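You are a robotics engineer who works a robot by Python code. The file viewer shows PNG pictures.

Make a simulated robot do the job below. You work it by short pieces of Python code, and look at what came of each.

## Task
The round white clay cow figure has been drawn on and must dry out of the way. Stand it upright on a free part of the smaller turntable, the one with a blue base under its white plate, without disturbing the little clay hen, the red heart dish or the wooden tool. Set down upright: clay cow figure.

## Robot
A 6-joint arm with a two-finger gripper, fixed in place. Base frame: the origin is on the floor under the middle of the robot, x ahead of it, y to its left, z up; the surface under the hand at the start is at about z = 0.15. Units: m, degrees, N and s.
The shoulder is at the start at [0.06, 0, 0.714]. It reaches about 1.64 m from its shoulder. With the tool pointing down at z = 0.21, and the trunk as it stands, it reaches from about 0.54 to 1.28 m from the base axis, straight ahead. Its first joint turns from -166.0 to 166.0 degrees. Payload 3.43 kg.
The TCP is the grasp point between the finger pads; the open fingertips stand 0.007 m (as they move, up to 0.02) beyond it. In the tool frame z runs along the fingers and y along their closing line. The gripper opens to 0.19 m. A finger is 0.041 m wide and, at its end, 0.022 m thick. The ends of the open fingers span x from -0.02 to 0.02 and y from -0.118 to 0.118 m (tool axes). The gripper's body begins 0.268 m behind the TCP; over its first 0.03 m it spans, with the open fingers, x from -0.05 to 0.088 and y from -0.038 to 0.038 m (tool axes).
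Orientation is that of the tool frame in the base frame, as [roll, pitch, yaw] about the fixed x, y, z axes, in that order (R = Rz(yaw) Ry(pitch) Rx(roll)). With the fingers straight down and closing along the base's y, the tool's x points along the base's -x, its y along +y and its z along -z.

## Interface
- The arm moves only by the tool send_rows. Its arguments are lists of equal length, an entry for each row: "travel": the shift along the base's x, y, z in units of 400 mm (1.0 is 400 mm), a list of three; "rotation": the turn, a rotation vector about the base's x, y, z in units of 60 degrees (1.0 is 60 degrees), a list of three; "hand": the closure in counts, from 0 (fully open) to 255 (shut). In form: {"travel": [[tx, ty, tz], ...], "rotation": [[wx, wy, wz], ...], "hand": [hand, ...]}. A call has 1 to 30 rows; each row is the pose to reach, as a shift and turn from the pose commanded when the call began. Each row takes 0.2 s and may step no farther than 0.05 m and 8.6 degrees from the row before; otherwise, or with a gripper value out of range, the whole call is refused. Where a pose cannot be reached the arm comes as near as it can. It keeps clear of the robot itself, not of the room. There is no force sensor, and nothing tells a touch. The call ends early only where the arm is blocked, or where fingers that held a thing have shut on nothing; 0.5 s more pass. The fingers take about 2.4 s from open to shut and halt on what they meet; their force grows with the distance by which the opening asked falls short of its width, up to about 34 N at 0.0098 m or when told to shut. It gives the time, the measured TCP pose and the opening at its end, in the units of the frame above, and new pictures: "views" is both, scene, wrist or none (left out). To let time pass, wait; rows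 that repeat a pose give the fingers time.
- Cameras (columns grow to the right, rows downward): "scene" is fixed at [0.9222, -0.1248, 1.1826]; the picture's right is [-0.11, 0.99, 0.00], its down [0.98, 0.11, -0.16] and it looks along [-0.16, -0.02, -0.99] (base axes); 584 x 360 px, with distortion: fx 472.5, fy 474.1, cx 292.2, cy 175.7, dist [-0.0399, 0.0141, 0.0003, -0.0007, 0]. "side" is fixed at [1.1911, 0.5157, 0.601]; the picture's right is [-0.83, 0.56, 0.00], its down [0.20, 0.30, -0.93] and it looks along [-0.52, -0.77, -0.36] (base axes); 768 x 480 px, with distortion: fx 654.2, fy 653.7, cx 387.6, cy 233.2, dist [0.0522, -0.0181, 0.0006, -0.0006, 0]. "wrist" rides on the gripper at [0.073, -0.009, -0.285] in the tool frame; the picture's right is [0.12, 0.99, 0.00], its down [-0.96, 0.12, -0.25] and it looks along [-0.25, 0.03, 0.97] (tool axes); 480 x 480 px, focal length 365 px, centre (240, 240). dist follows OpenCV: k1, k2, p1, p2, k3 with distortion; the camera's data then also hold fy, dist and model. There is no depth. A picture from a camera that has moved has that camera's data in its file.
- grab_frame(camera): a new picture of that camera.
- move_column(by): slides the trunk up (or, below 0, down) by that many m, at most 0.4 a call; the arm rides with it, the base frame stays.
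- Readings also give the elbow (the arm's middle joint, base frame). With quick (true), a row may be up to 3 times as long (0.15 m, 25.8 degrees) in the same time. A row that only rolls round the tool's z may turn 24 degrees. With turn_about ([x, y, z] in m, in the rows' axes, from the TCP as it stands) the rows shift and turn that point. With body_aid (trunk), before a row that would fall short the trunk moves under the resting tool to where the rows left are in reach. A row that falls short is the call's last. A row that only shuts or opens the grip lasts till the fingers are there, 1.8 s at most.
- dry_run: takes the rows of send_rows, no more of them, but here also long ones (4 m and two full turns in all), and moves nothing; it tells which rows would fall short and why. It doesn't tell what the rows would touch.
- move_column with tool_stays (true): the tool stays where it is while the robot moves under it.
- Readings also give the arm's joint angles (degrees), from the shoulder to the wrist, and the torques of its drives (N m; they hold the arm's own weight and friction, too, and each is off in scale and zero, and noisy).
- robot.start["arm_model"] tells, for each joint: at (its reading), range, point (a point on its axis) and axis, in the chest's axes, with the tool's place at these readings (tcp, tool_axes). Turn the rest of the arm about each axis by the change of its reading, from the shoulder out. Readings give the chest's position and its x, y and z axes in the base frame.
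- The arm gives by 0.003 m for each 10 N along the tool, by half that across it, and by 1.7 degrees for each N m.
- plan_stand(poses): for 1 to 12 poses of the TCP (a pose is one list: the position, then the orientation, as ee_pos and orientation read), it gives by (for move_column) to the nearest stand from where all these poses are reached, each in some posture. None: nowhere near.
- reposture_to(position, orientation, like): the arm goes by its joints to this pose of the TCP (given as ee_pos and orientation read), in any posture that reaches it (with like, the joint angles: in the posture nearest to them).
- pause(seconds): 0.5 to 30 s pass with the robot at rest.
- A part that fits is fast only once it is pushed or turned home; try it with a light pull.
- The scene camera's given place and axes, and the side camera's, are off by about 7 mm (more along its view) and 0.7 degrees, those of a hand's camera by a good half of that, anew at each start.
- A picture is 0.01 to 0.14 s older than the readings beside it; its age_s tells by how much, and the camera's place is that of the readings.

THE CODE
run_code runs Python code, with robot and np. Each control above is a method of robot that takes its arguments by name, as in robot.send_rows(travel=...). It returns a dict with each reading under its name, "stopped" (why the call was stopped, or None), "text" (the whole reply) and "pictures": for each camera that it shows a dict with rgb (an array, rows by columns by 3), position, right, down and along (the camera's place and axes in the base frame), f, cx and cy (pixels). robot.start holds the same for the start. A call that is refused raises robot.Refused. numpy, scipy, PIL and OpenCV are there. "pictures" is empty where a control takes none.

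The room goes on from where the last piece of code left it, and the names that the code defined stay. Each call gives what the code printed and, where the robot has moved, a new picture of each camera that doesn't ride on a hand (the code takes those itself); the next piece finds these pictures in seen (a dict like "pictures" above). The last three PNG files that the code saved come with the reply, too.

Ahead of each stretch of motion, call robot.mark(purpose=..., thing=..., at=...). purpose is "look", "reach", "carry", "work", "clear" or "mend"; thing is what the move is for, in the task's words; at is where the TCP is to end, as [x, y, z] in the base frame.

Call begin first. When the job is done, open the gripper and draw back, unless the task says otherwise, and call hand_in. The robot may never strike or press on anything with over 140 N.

Request:
begin()

```text
The code runs in /workdir/runs/start0.
time: 0.0
ee_pos: [0.7828, -0.3497, 0.4188]
orientation: [-179.9, 0.0, -179.9]
gripper_width: 0.1899
joint angles: [25.7, 38.8, 0.0, 107.8, 0.0, 33.4, -25.7]
joint torques: [-2.69, -65.09, -0.79, -9.13, -0.33, -0.69, 0.75]
elbow: [0.4929, -0.2077, 1.2362]
trunk travel left (down, up): [-0.089, 0.151]
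chest position: [-0.0002, 0.0003, 0.7138]
chest axes: [[1.0, -0.0002, -0.0001], [0.0002, 1.0, 0.0001], [0.0001, -0.0001, 1.0]]
at 0 s; pictures: scene, side
```

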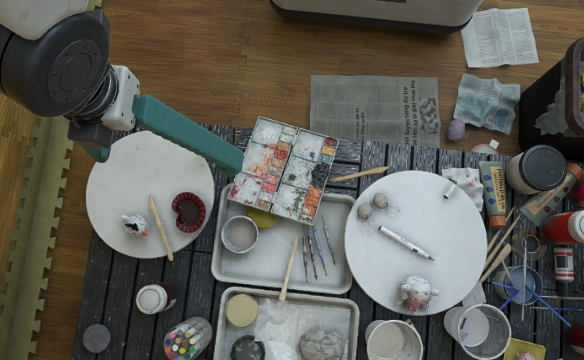

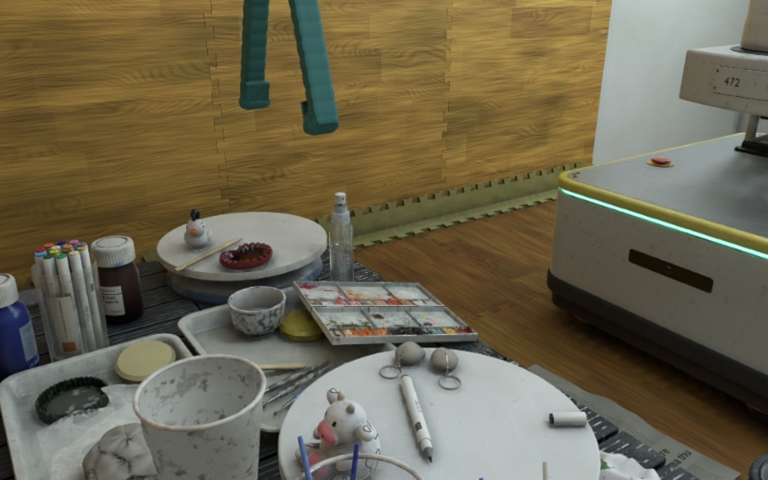

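```python
from PIL import Image
import cv2
print(robot.start.keys())
print(robot.start['arm_model'])
P={}
for c in ['scene','side','wrist']:
    r=robot.grab_frame(camera=c)
    P[c]=r['pictures'][c]
    print(c,{k:v for k,v in P[c].items() if k!='rgb'})
def crop(p,box,s,name):
    im=Image.fromarray(p['rgb']).crop(box)
    im=im.resize((im.width*s,im.height*s),Image.BICUBIC); im.save(name)
crop(P['scene'],(340,230,500,360),7,'a.png')
crop(P['side'],(260,340,480,480),5,'b.png')
crop(P['wrist'],(0,0,480,480),2,'c.png')
```

```text
dict_keys(['stopped', 'text', 'time', 'ee_pos', 'orientation', 'gripper_width', 'joint angles', 'joint torques', 'elbow', 'trunk travel left (down, up)', 'chest position', 'chest axes', 'pictures', 'arm_model'])
{'at': [25.72, 38.83, 0.0, 107.79, -0.01, 33.37, -25.71], 'range': [[-164.0, 164.0], [-84.0, 118.0], [0.0, 0.0], [2.0, 147.0], [-164.0, 164.0], [-115.0, 115.0], [-172.0, 172.0]], 'point': [[0.0599, 0.0001, -0.2143], [0.0599, 0.0001, 0.0001], [0.1798, -0.0577, 0.1655], [0.493, -0.2085, 0.5215], [0.6101, -0.2649, 0.4108], [0.7828, -0.3481, 0.1199], [0.7828, -0.3481, 0.0499]], 'axis': [[0.0001, -0.0001, -1.0], [0.434, 0.9009, -0.0001], [0.0, 0.0, 0.0], [0.434, 0.9009, -0.0001], [0.4957, -0.2388, -0.835], [0.4338, 0.901, -0.0002], [0.0001, -0.0002, -1.0]], 'slides': [False, False, False, False, False, False, False], 'tcp': [0.7828, -0.3482, -0.2951], 'tool_axes': [[-1.0, 0.0001, -0.0001], [0.0001, 1.0, -0.0002], [0.0001, -0.0002, -1.0]]}
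scene {'position': array([ 0.9222, -0.1248,  1.1826]), 'right': array([-0.1101,  0.9939,  0.    ]), 'down': array([ 0.9806,  0.1086, -0.163 ]), 'along': array([-0.162 , -0.0179, -0.9866]), 'f': 472.5, 'cx': 292.2, 'cy': 175.7, 'fy': 474.1, 'dist': array([-0.0399,  0.0141,  0.0003, -0.0007,  0.    ]), 'model': 'radial', 'age_s': 0.039}
side {'position': array([1.1911, 0.5157, 0.601 ]), 'right': array([-0.8264,  0.5631,  0.    ]), 'down': array([ 0.2045,  0.3   , -0.9318]), 'along': array([-0.5247, -0.77  , -0.3631]), 'f': 654.2, 'cx': 387.6, 'cy': 233.2, 'fy': 653.7, 'dist': array([ 0.0522, -0.0181,  0.0006, -0.0006,  0.    ]), 'model': 'radial', 'age_s': 0.041}
wrist {'position': array([ 0.7092, -0.3575,  0.7047]), 'right': array([-0.1186,  0.9929, -0.0016]), 'down': array([0.9617, 0.1153, 0.249 ]), 'along': array([ 0.2474,  0.0279, -0.9685]), 'f': 365.0, 'cx': 240.0, 'cy': 240.0, 'age_s': 0.025}
at 0 s; pictures: a.png, b.png, c.png
```

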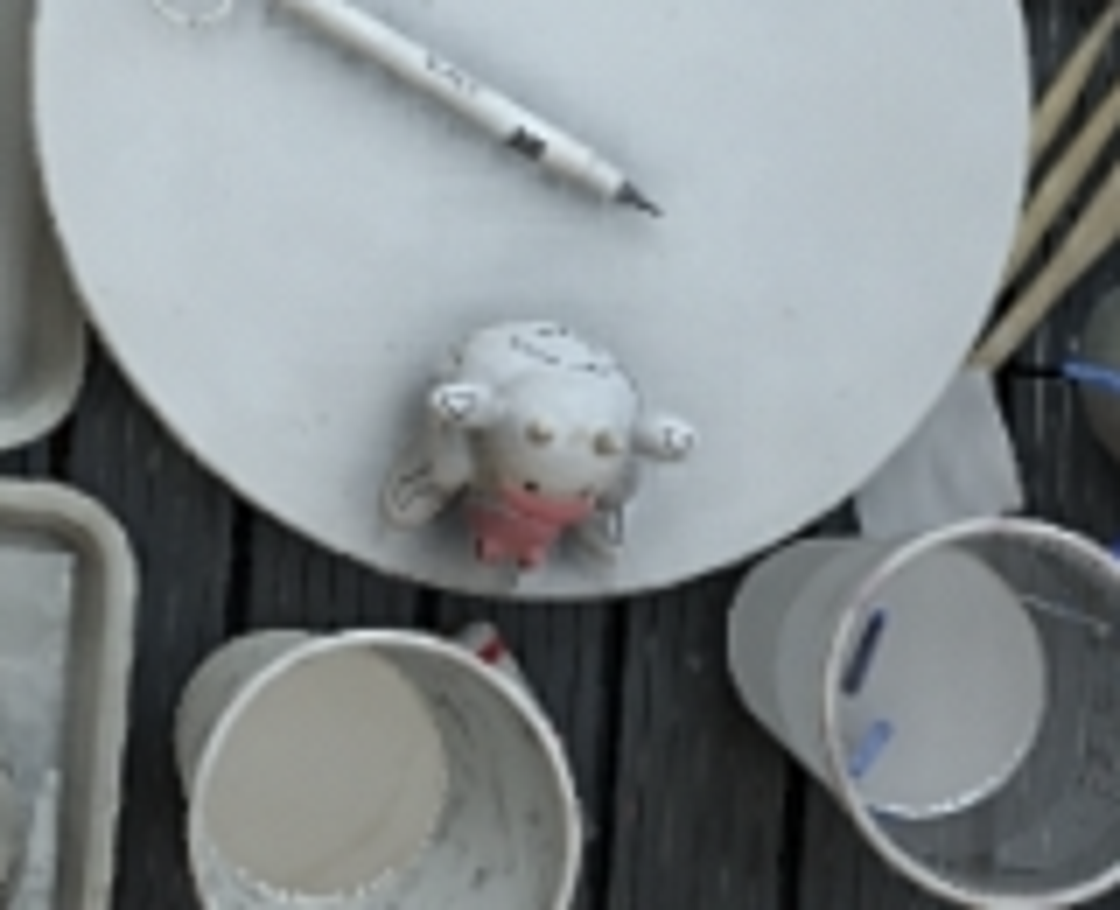

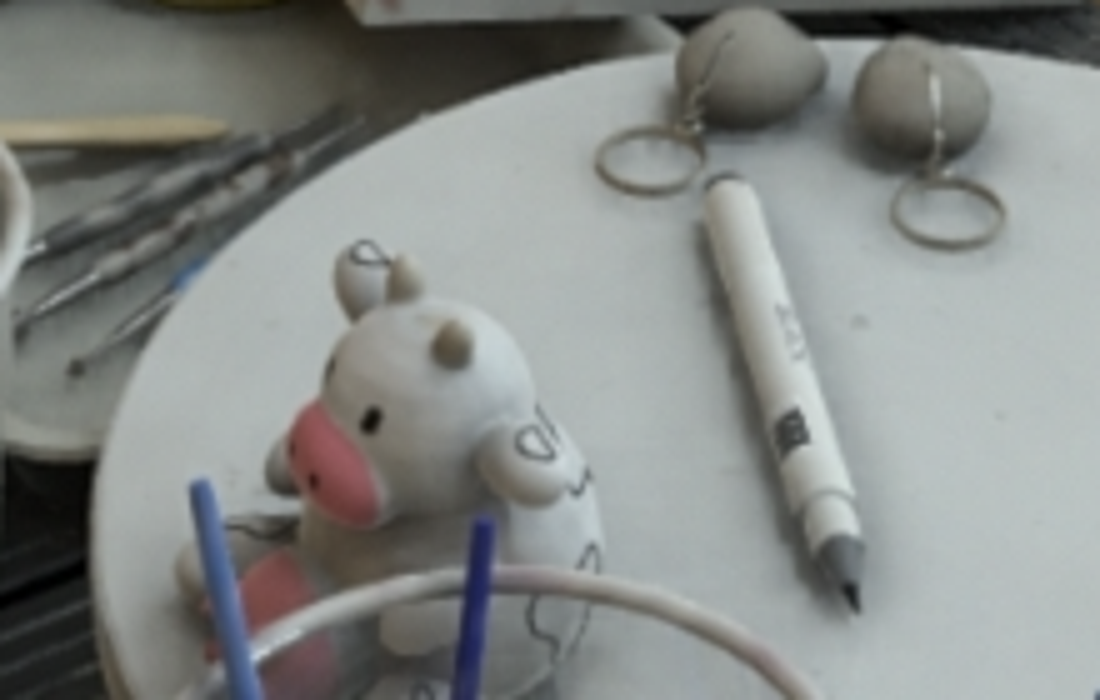

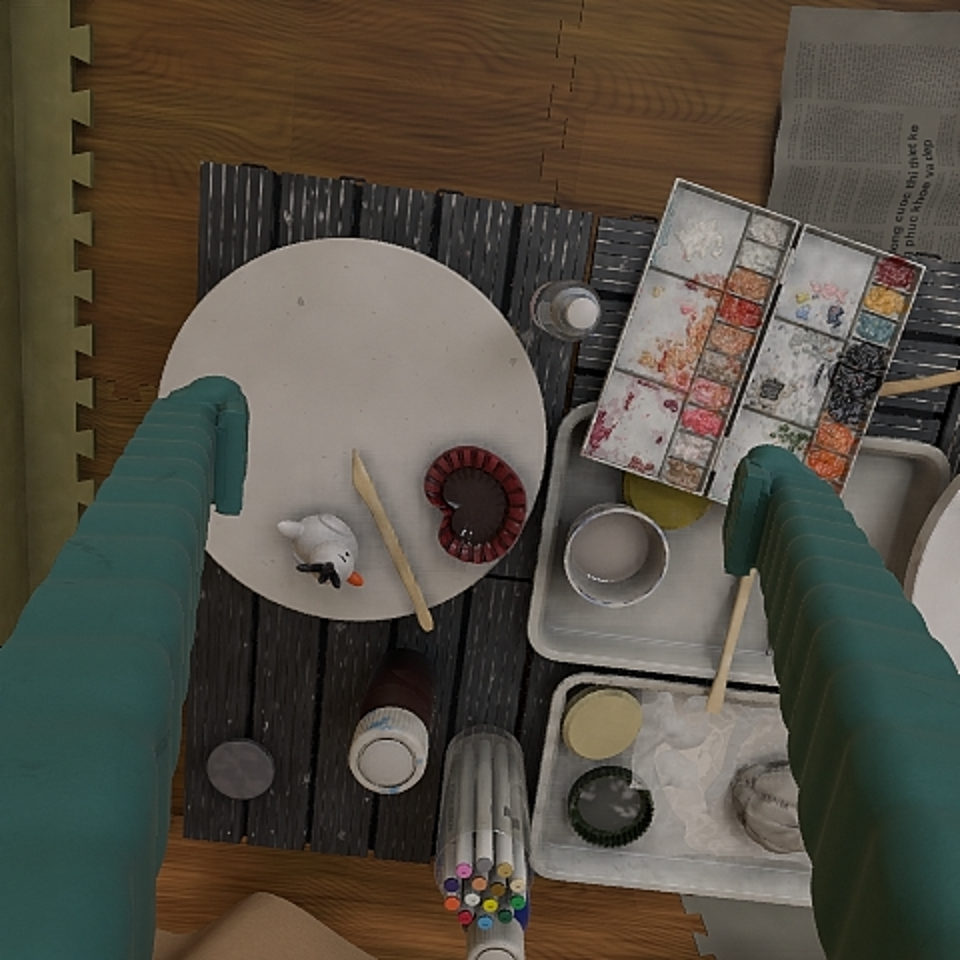

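```python
def ray(p,u,v):
    K=np.array([[p['f'],0,p['cx']],[0,p.get('fy',p['f']),p['cy']],[0,0,1]])
    d=p.get('dist',np.zeros(5))
    x,y=cv2.undistortPoints(np.array([[[u,v]]],float),K,np.array(d,float))[0,0]
    r=x*np.array(p['right'])+y*np.array(p['down'])+np.array(p['along'])
    return np.array(p['position']),r/np.linalg.norm(r)
def proj(p,X):
    X=np.atleast_2d(X)-p['position']
    c=np.stack([X@p['right'],X@p['down'],X@p['along']],1)
    K=np.array([[p['f'],0,p['cx']],[0,p.get('fy',p['f']),p['cy']],[0,0,1]])
    return cv2.projectPoints(c,np.zeros(3),np.zeros(3),K,np.array(p.get('dist',np.zeros(5)),float))[0][:,0]
def onz(p,u,v,z):
    o,r=ray(p,u,v); return o+r*(z-o[2])/r[2]
def tri(obs):
    A=np.zeros((3,3));b=np.zeros(3);rs=[ray(*o) for o in obs]
    for o,r in rs:
        M=np.eye(3)-np.outer(r,r);A+=M;b+=M@o
    X=np.linalg.solve(A,b)
    return X.round(4),[round(float(np.linalg.norm(np.cross(X-o,r))),4) for o,r in rs]
S,D,W=P['scene'],P['side'],P['wrist']
sa=lambda x,y:(S,340+(x+.5)/7-.5,230+(y+.5)/7-.5)
sb=lambda x,y:(D,260+(x+.5)/5-.5,340+(y+.5)/5-.5)
print('horn L',tri([sa(540,433),sb(403,268)]))
print('horn R',tri([sa(606,441),sb(452,335)]))
print('ear L',tri([sa(456,404),sb(365,256)]))
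print('ear R',tri([sa(672,440),sb(535,445)]))
print('eye R',tri([sa(590,498),sb(372,420)]))
print('pen tip',tri([sa(662,213),sb(857,612)]))
print('pen mark',tri([sa(527,143),sb(792,430)]))
print('beak',tri([(S,145,233),(D,193,232),(W,178,290)]))
print('tool end',tri([(S,171,260),(D,176,269),(W,214,314)]))
print('tool tip',tri([(S,150,194),(D,241,239),(W,176.5,224.5)]))
print('spray top',tri([(D,340,195),(W,290.5,156)]))
crop(S,(70,110,240,280),6,'a.png')
crop(D,(140,170,380,330),5,'b.png')
crop(D,(0,0,768,480),2,'c.png')
```

```text
horn L (array([0.9655, 0.1145, 0.28  ]), [0.0002, 0.0002])
horn R (array([0.9663, 0.1326, 0.2781]), [0.0004, 0.0004])
ear L (array([0.961 , 0.0941, 0.2689]), [0.0001, 0.0001])
ear R (array([0.9642, 0.1533, 0.2689]), [0.0, 0.0])
eye R (array([0.9818, 0.1324, 0.2681]), [0.0001, 0.0001])
pen tip (array([0.904 , 0.1622, 0.2142]), [0.0011, 0.0011])
pen mark (array([0.8879, 0.121 , 0.2182]), [0.0005, 0.0005])
beak (array([ 0.9112, -0.4204,  0.2389]), [0.0029, 0.0012, 0.0027])
tool end (array([ 0.9574, -0.3686,  0.2079]), [0.0043, 0.0018, 0.0038])
tool tip (array([ 0.8297, -0.4347,  0.204 ]), [0.003, 0.0021, 0.0042])
spray top (array([ 0.7159, -0.3038,  0.2953]), [0.0033, 0.0033])
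at 0 s; pictures: a.png, b.png, c.png
```

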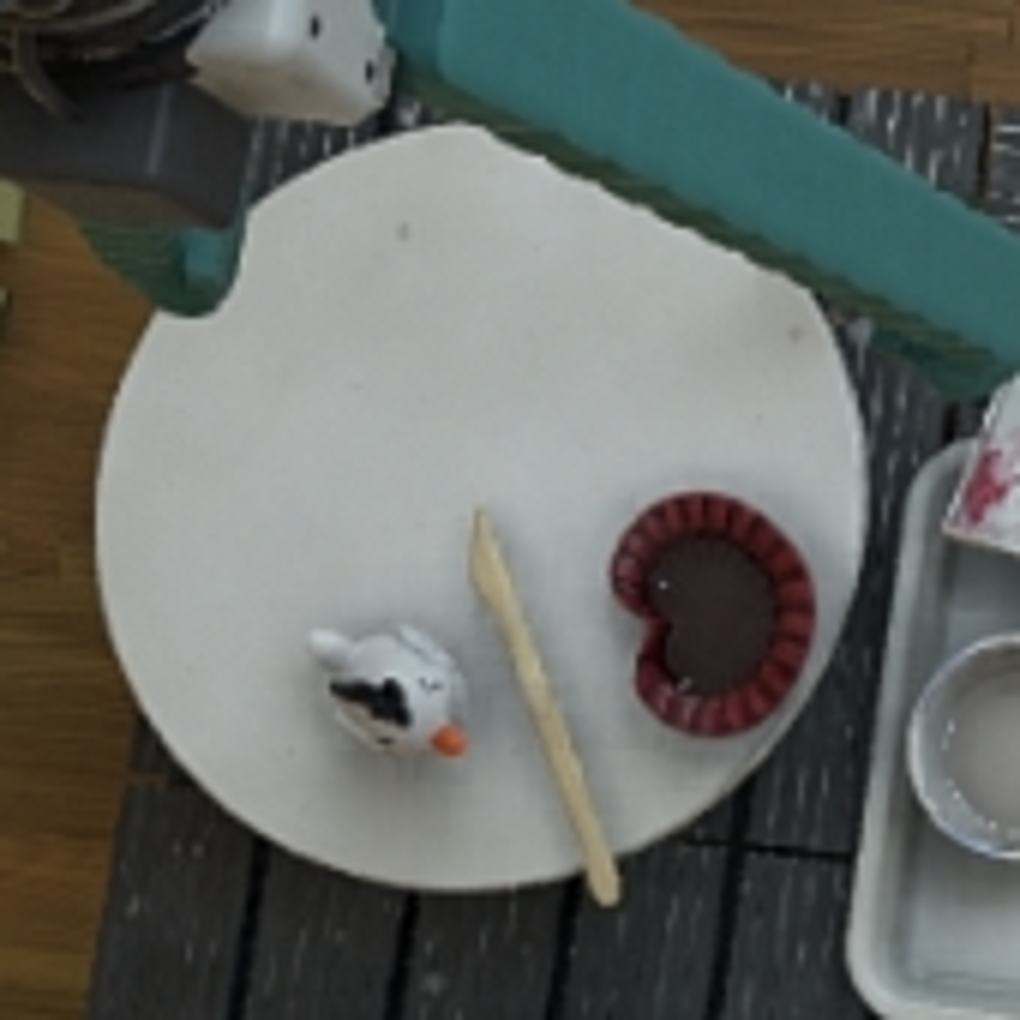

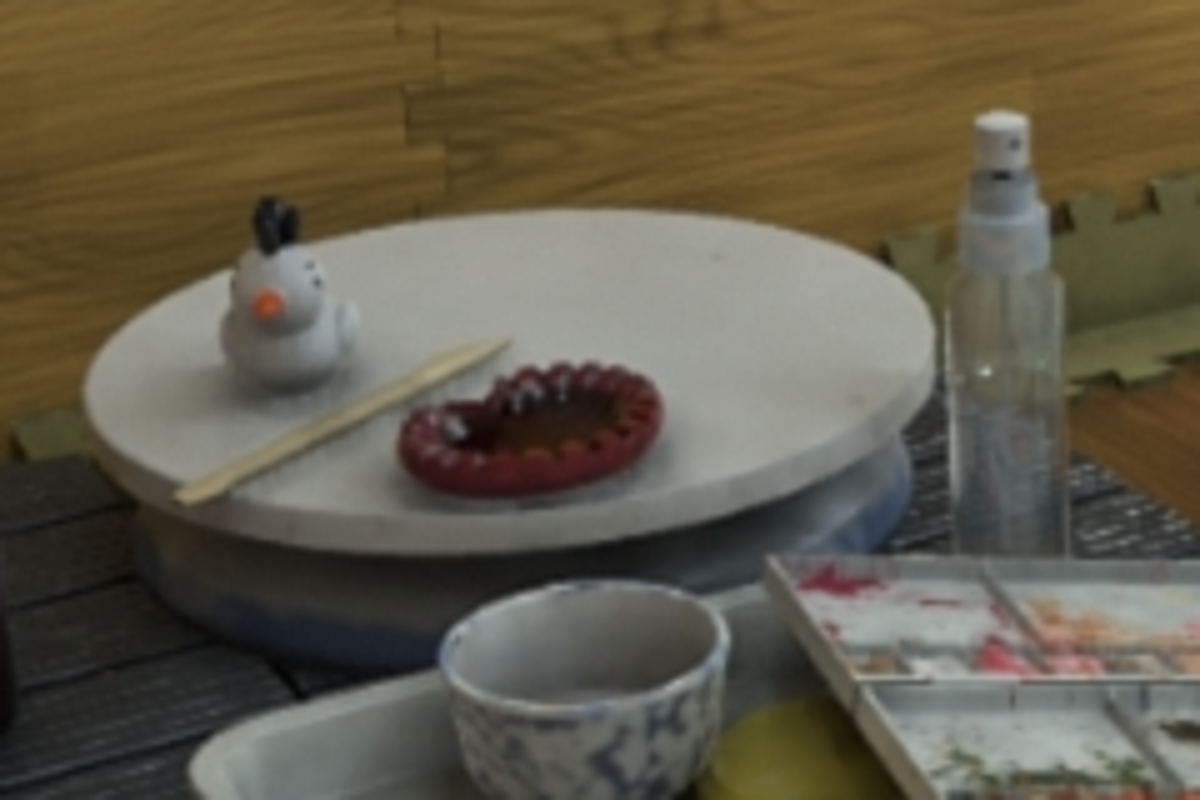

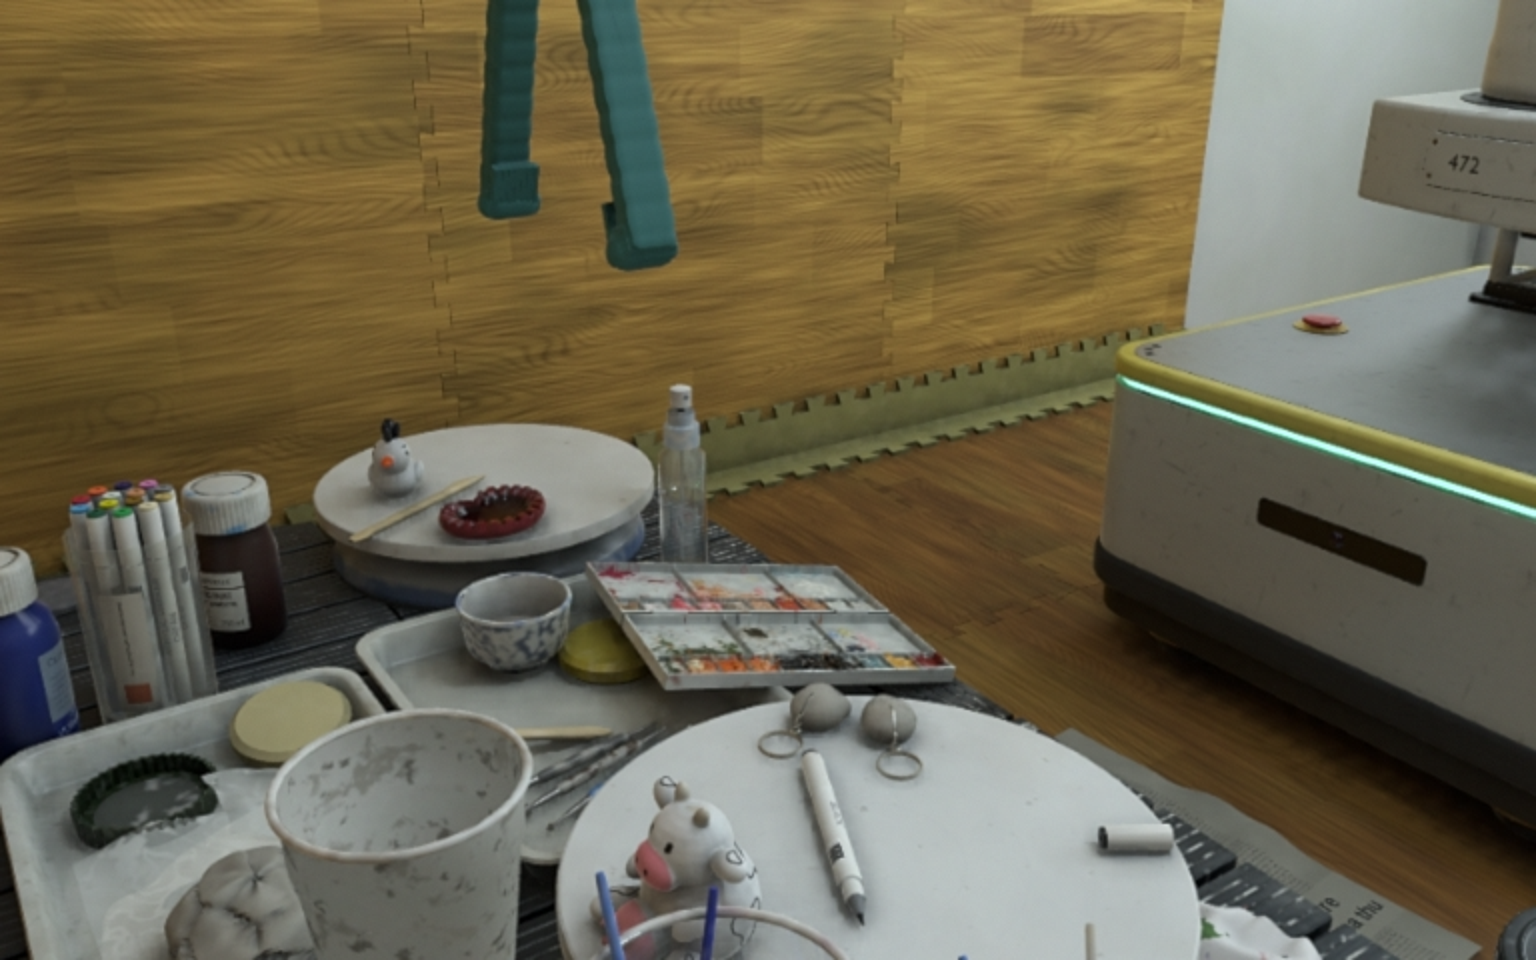

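```python
from scipy.optimize import least_squares
def fitcircle(obs,x0):
    def f(x):
        out=[]
        t=np.linspace(0,2*np.pi,3000)
        C=np.stack([x[0]+x[3]*np.cos(t),x[1]+x[3]*np.sin(t),x[2]+0*t],1)
        cache={}
        for p,u,v in obs:
            if id(p) not in cache: cache[id(p)]=proj(p,C)
            q=cache[id(p)]; d=np.linalg.norm(q-[u,v],axis=1); i=min(d.argmin(),len(q)-2)
            tt=q[i+1]-q[i]; tt/=np.linalg.norm(tt); e=np.array([u,v])-q[i]
            out.append(tt[0]*e[1]-tt[1]*e[0])
        return np.array(out)
    r=least_squares(f,x0,diff_step=1e-4); return r.x.round(4),r.fun.round(1)
s2=lambda x,y:(S,70+(x+.5)/6-.5,110+(y+.5)/6-.5)
d2=lambda x,y:(D,140+(x+.5)/5-.5,170+(y+.5)/5-.5)
d3=lambda x,y:(D,(x+.5)/2-.5,(y+.5)/2-.5)
w2=lambda x,y:(W,(x+.5)/2-.5,(y+.5)/2-.5)
oS=[s2(96,520),s2(460,125),s2(865,490),s2(460,888),s2(250,825),s2(130,360),s2(700,812)]
oD=[d2(84,400),d2(570,209),d2(935,345),d2(400,520),d2(700,487),d2(800,235),d2(180,291)]
oW=[w2(340,238),w2(547,430),w2(365,620),w2(165,360),w2(230,272),w2(480,290),w2(250,588)]
print('SD',fitcircle(oS+oD,[.83,-.43,.2,.13]))
print('WD',fitcircle(oW+oD,[.83,-.43,.2,.13]))
print('SW',fitcircle(oS+oW,[.83,-.43,.2,.13]))
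print('big',fitcircle([sa(34,50),sa(1032,80),sa(560,598),sa(200,465),sa(900,462),(S,415,170.5),d3(557,890),d3(870,695),d3(1198,900),d3(650,750),d3(1100,760)],[.85,.12,.2,.15]))
print('cup1',fitcircle([sa(193,830),sa(370,634),sa(578,830),sa(250,690),sa(520,695),d3(268,810),d3(430,711),d3(529,765),d3(370,858),d3(480,828)],[1.05,.08,.28,.05]))
print('cup2',fitcircle([sa(829,690),sa(1000,521),sa(880,570),(S,511,332),sa(1020,903),sb(510,573),sb(260,650),sb(805,690),sb(700,612)],[1.02,.25,.28,.05]))
crop(S,(330,150,584,360),5,'a.png')
```

```text
SD (array([ 0.828 , -0.4347,  0.2052,  0.1346]), array([ 0.5, -1. , -0.3,  0.5,  1.1,  0.4,  0.7, -1.6,  0.2,  0.6, -0.3,
        0. , -0.4, -0.1]))
WD (array([ 0.8213, -0.437 ,  0.2035,  0.1362]), array([ 0.3,  1.3, -1. , -0.1,  0.6,  1.4, -1.2,  1.4, -0.2, -3.1, -0. ,
       -0.7, -1.6,  0.8]))
SW (array([ 0.8242, -0.4395,  0.1857,  0.1403]), array([-0.2, -3. , -2.5, -0.1,  0.7, -0.5, -0.5,  0.1,  1.5,  0. ,  0.4,
        0.7,  1.2, -0.1]))
big (array([0.8697, 0.1251, 0.2084, 0.1459]), array([ 0.8,  0.6, -0.1,  1.1,  1.4,  0.7, -0.6, -0.1, -1.5, -1.3,  1.6]))
cup1 (array([1.0672, 0.0762, 0.3027, 0.0485]), array([ 0.6, -0.2,  0.5, -0.1, -0. , -0.1, -0.2, -0.1, -0.2,  0.1]))
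cup2 (array([1.024 , 0.2397, 0.2911, 0.0482]), array([-0.2,  0.6,  0.5,  1.3, -0.6,  0.8, -0.2, -1.3,  0.3]))
at 0 s; pictures: a.png
```

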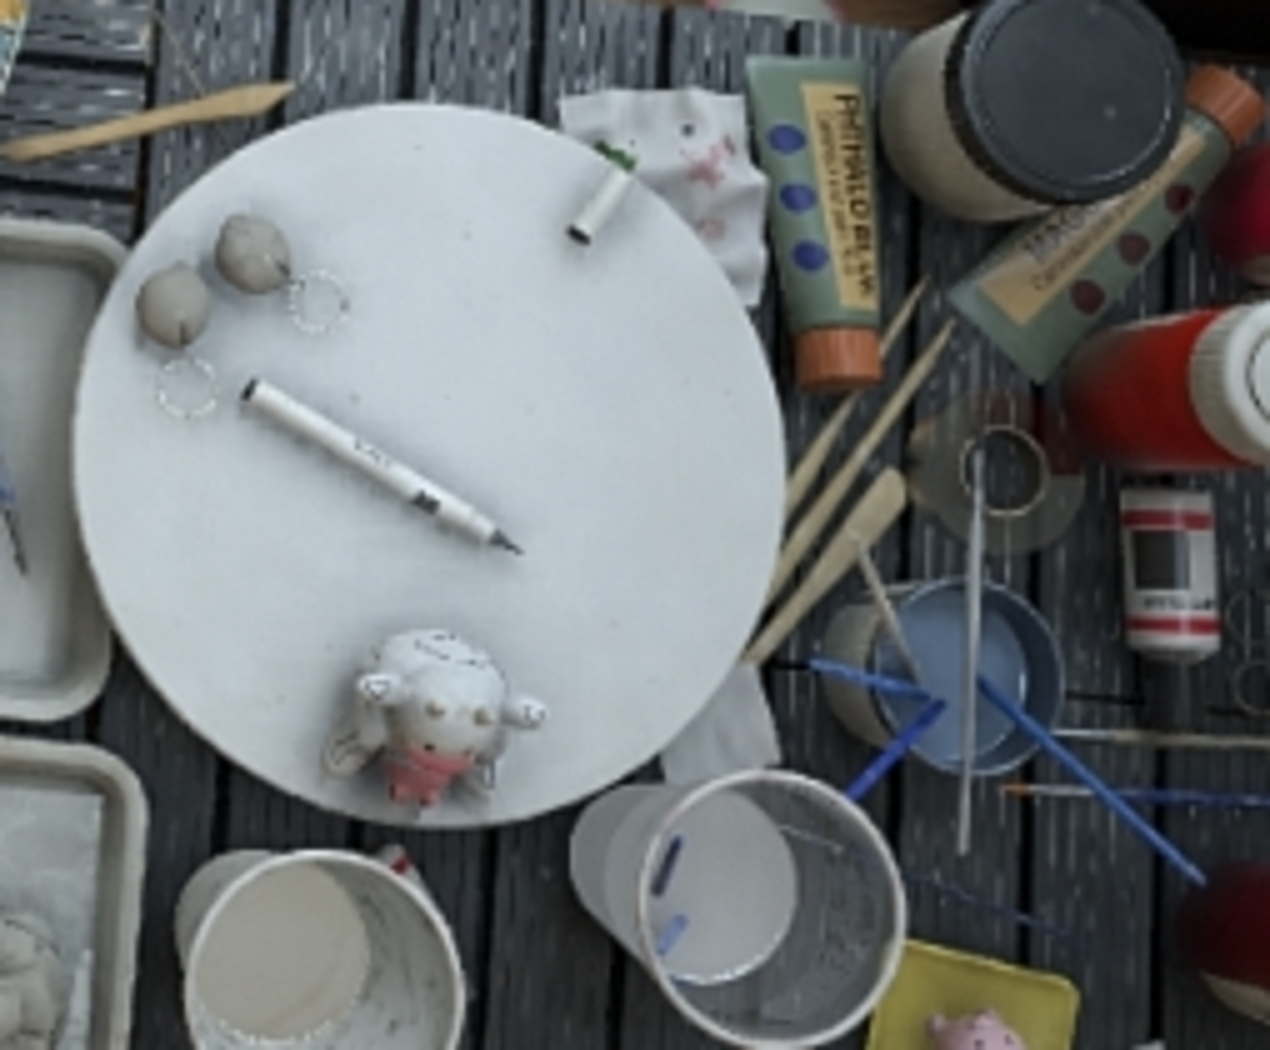

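```python
for n,(x,y),z in [('footL',(405,505),.22),('footR',(600,545),.22),('udder',(510,555),.228),('back',(540,322),.235),('bodyL',(435,400),.235),('bodyR',(638,420),.235),('snout',(545,525),.258)]:
    print(n,onz(*sa(x,y),z).round(4))
from scipy.spatial.transform import Rotation as Rot
cmd={'p':np.array(robot.start['ee_pos']),'R':Rot.from_euler('xyz',robot.start['orientation'],degrees=True),'h':0}
def Rdown(yaw): return Rot.from_euler('xyz',[180,0,180+yaw],degrees=True)
def mkrows(pts,R=None,h=None,vmax=0.042,nmin=3,hspan=(0,1)):
    pts=np.vstack([cmd['p']]+[np.array(p,float) for p in pts])
    s=np.r_[0,np.cumsum(np.linalg.norm(np.diff(pts,axis=0),axis=1))]
    R=cmd['R'] if R is None else R; h=cmd['h'] if h is None else h
    rv=(R*cmd['R'].inv()).as_rotvec(degrees=True)
    n=max(nmin,int(np.ceil(1.5*s[-1]/vmax)),int(np.ceil(1.5*np.linalg.norm(rv)/8)))
    t=np.arange(1,n+1)/n; e=3*t**2-2*t**3
    X=np.stack([np.interp(e*s[-1],s,pts[:,k]) for k in range(3)],1)
    hh=np.clip((t-hspan[0])/(hspan[1]-hspan[0]),0,1)
    return dict(travel=((X-cmd['p'])/.4).tolist(),rotation=(np.outer(e,rv)/60).tolist(),hand=[int(round(cmd['h']+(h-cmd['h'])*a)) for a in hh]),(pts[-1],R,h)
def go(pts,views='both',**k):
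    rows,(p,R,h)=mkrows(pts,**k)
    r=robot.send_rows(views=views,**rows)
    cmd.update(p=p,R=R,h=h); print(r['stopped'],r['text']); return r
rows,_=mkrows([[0.957,0.123,0.345]],R=Rdown(-3),h=125)
print(len(rows['hand']),robot.dry_run(**rows)['text'])
print(robot.plan_stand(poses=[[.957,.123,.23,180,0,177],[.765,-.45,.23,180,0,177]])['text'])
```

```text
footL [0.9925 0.0935 0.22  ]
footR [0.9976 0.1496 0.22  ]
udder [1.0024 0.1222 0.228 ]
back [0.9374 0.1242 0.235 ]
bodyL [0.9619 0.0963 0.235 ]
bodyR [0.9613 0.1537 0.235 ]
snout [0.991  0.1234 0.258 ]
19 every row is in reach
by: 0.0
at 0 s; pictures: scene, side
```

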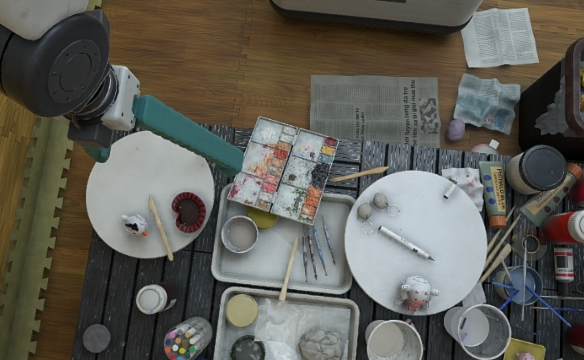

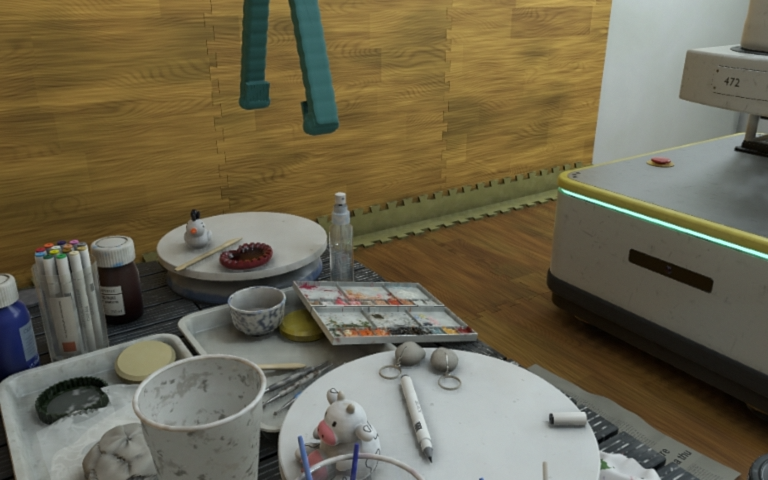

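```python
def bez(ctrl,n=40):
    c=np.vstack([cmd['p']]+[np.array(p,float) for p in ctrl]); out=[]
    for t in np.linspace(0,1,n+1)[1:]:
        q=c.copy()
        while len(q)>1: q=q[:-1]*(1-t)+q[1:]*t
        out.append(q[0])
    return out
robot.mark(purpose='reach',thing='clay cow figure',at=[0.961,0.124,0.235])
r=go(bez([[0.94,0.07,0.41],[0.961,0.124,0.335]]),R=Rdown(-4),h=128,hspan=(0,.7))
P1={c:robot.grab_frame(camera=c)['pictures'][c] for c in ['scene','side','wrist']}
crop(P1['wrist'],(0,0,480,480),2,'a.png')
crop(P1['wrist'],(150,140,350,320),6,'b.png')
crop(P1['side'],(220,220,480,480),4,'c.png')
```

```text
None time: 4.2
ee_pos: [0.9619, 0.1247, 0.3356]
orientation: [-179.8, 0.1, 176.0]
gripper_width: 0.0944
joint angles: [-8.0, 49.5, 0.0, 94.4, -0.3, 36.0, 12.3]
joint torques: [-0.49, -76.72, -0.56, -9.48, -0.49, -0.7, 0.64]
elbow: [0.6251, 0.0781, 1.1398]
joints allow a turn about the tool's z of: [160.0, -180.0]
trunk travel left (down, up): [-0.089, 0.151]
chest position: [-0.0002, 0.0005, 0.7138]
chest axes: [[1.0, 0.0, -0.0001], [0.0, 1.0, -0.0001], [0.0001, 0.0001, 1.0]]
at 5 s; pictures: scene, side, a.png, b.png, c.png
```

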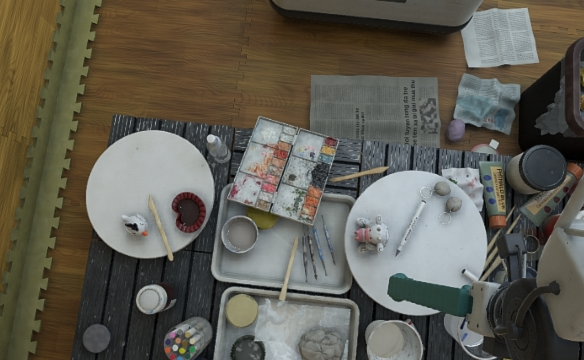

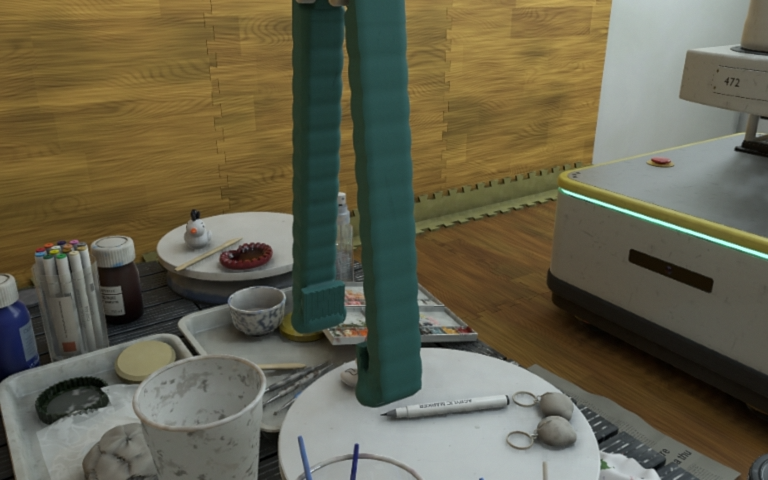

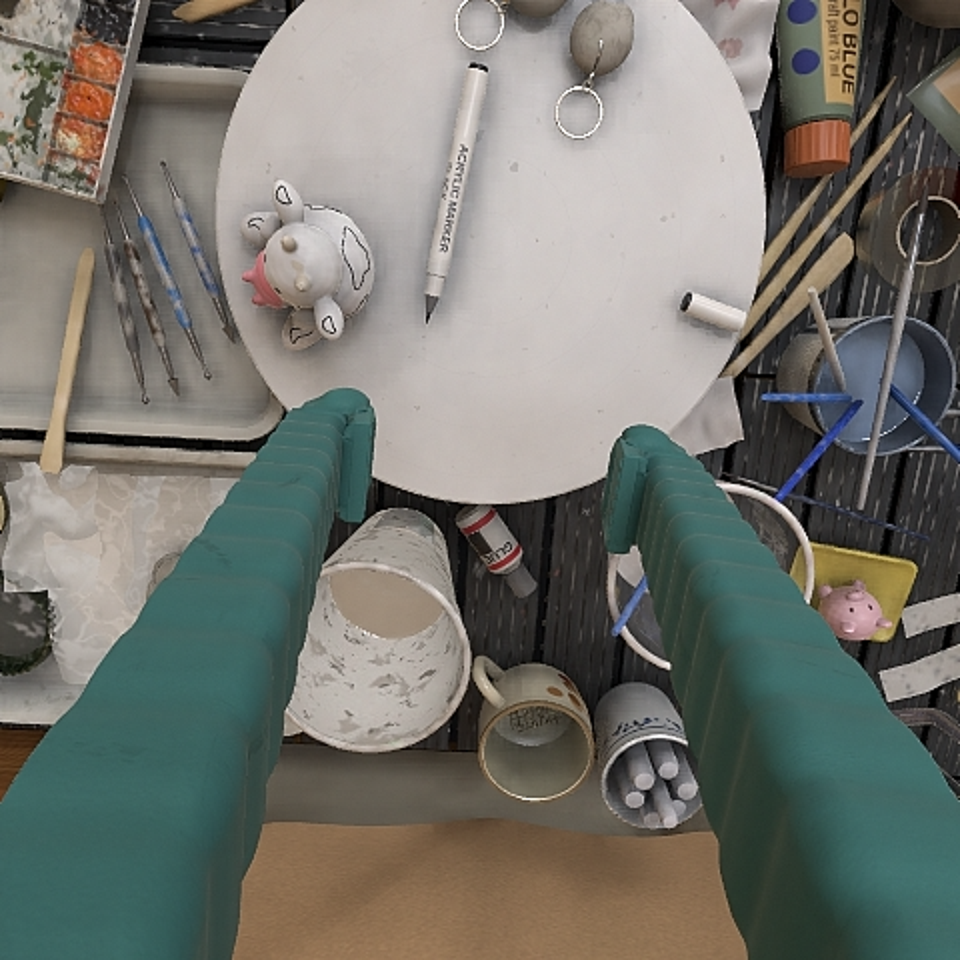

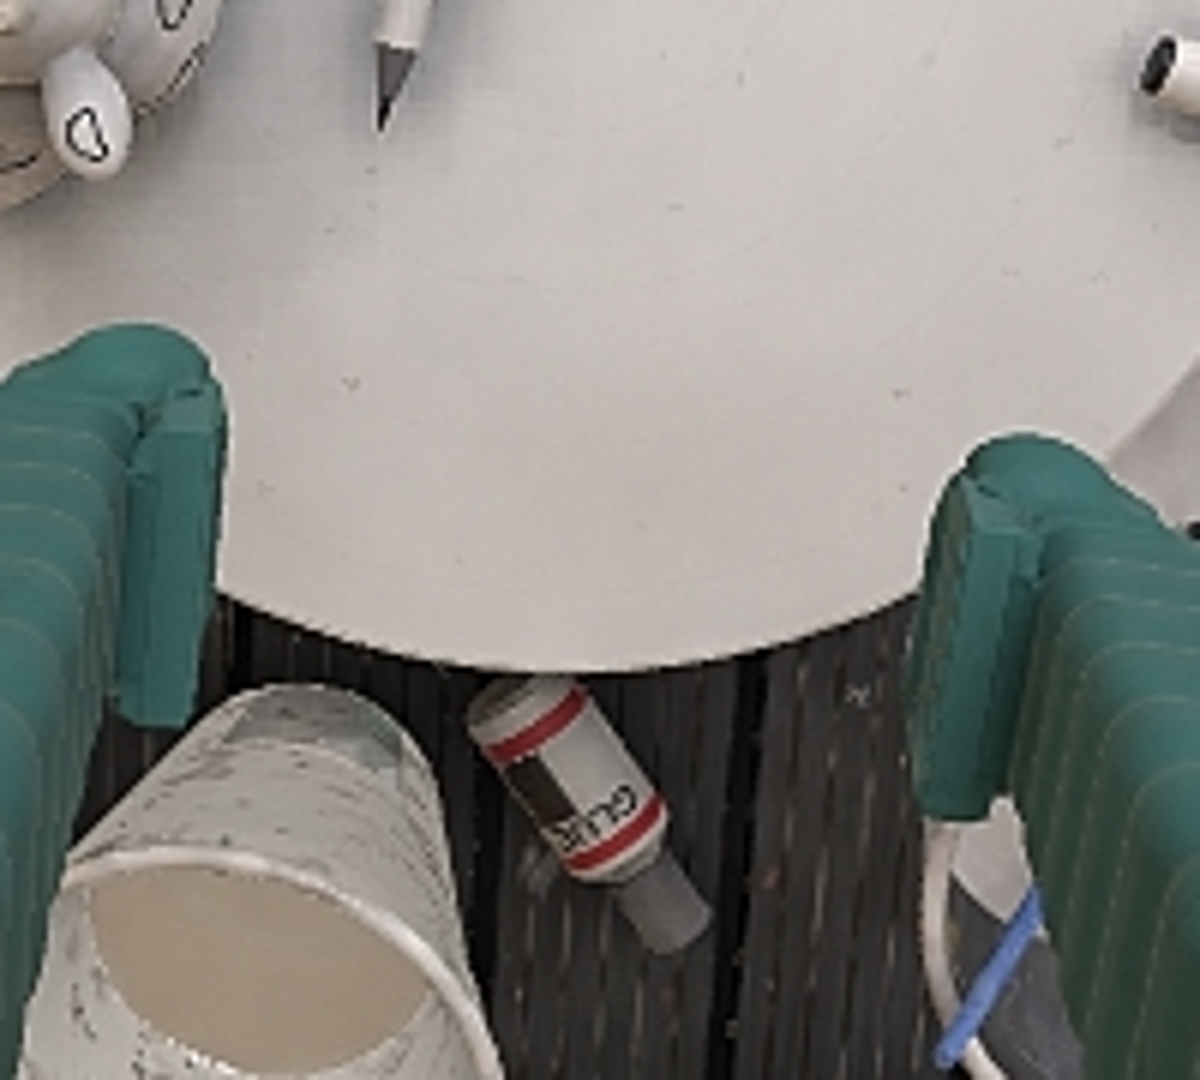

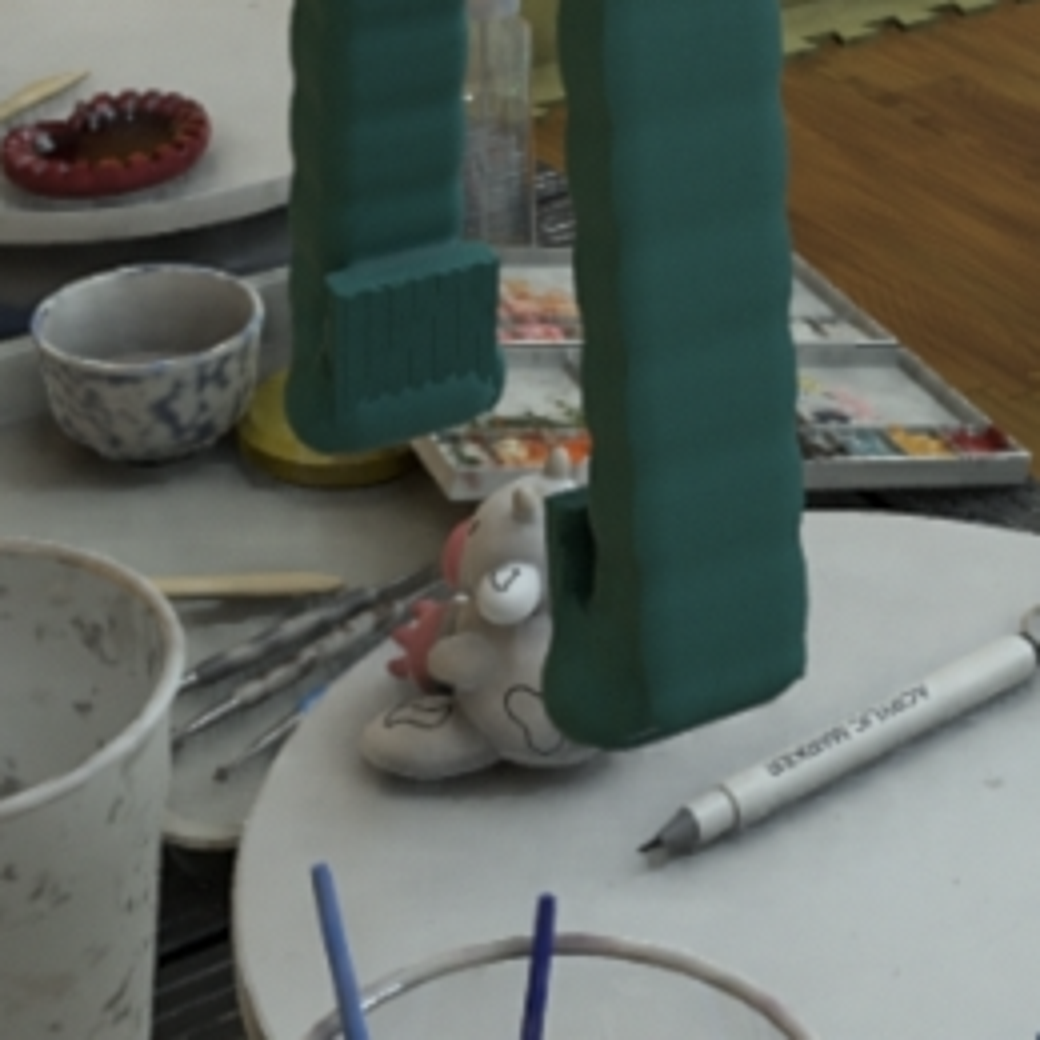

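```python
import time
F=[]
for i in range(6):
    t0=time.time(); r=robot.grab_frame(camera='wrist'); F.append((r['time'],r['pictures']['wrist'])); print(r['time'],r['pictures']['wrist']['age_s'],round(time.time()-t0,2))
print(r['text'])
ims=[P1['wrist']['rgb']]+[f[1]['rgb'] for f in F[:5]]
Image.fromarray(np.vstack([np.hstack(ims[:3]),np.hstack(ims[3:])])).save('a.png')
```

```text
Traceback (most recent call last):
  File "code6", line 5, in <module>
    t0=time.time(); r=robot.grab_frame(camera='wrist'); F.append((r['time'],r['pictures']['wrist'])); print(r['time'],r['pictures']['wrist']['age_s'],round(time.time()-t0,2))
                                                                  ~^^^^^^^^
KeyError: 'time'
at 7 s; pictures: none, as the robot has not moved
```

```python
print(r.keys(), r['text'])
F=[r['pictures']['wrist']]
for i in range(4):
    t0=time.time(); r=robot.grab_frame(camera='wrist'); F.append(r['pictures']['wrist']); print(r['text'],r['pictures']['wrist']['age_s'],round(time.time()-t0,2))
ims=[P1['wrist']['rgb']]+[f['rgb'] for f in F[:5]]
Image.fromarray(np.vstack([np.hstack(ims[:3]),np.hstack(ims[3:])])).save('a.png')
```

```text
dict_keys(['stopped', 'text', 'taken', 'pictures']) taken
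taken 0.024 0.8
taken 0.024 0.54
taken 0.024 0.54
taken 0.024 0.48
at 7 s; pictures: a.png
```

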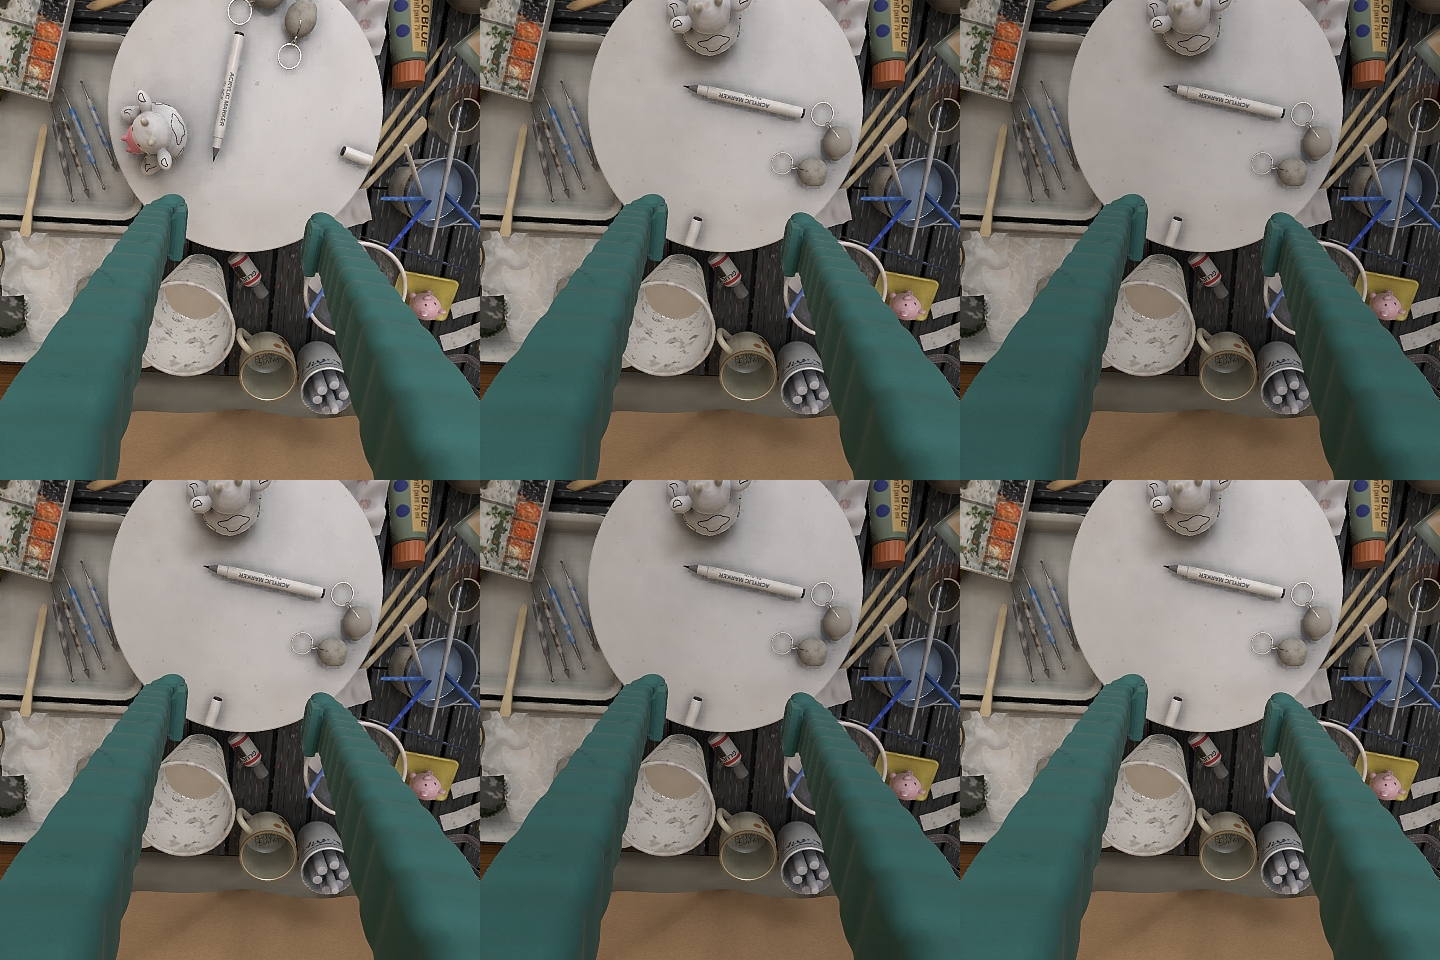

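```python
P2={c:robot.grab_frame(camera=c)['pictures'][c] for c in ['scene','side','wrist']}
print(r['taken'], seen.keys())
print([ (c,P1[c]['age_s']) for c in P1],[ (c,P2[c]['age_s']) for c in P2],[ (c,seen[c].get('age_s')) for c in seen])
def cr(p,box,s):
    im=Image.fromarray(p['rgb']).crop(box); return np.array(im.resize((im.width*s,im.height*s),Image.BICUBIC))
B=(335,160,500,325)
L=[P['scene'],P1['scene'],seen.get('scene',P2['scene']),P2['scene']]
Image.fromarray(np.vstack([np.hstack([cr(p,B,4) for p in L[:2]]),np.hstack([cr(p,B,4) for p in L[2:]])])).save('a.png')
crop(P2['side'],(0,0,768,480),2,'b.png')
```

```text
dict_keys(['scene', 'side'])
[('scene', 0.026), ('side', 0.017), ('wrist', 0.034)] [('scene', 0.039), ('side', 0.04), ('wrist', 0.024)] [('scene', 0.039), ('side', 0.04)]
at 7 s; pictures: a.png, b.png
```

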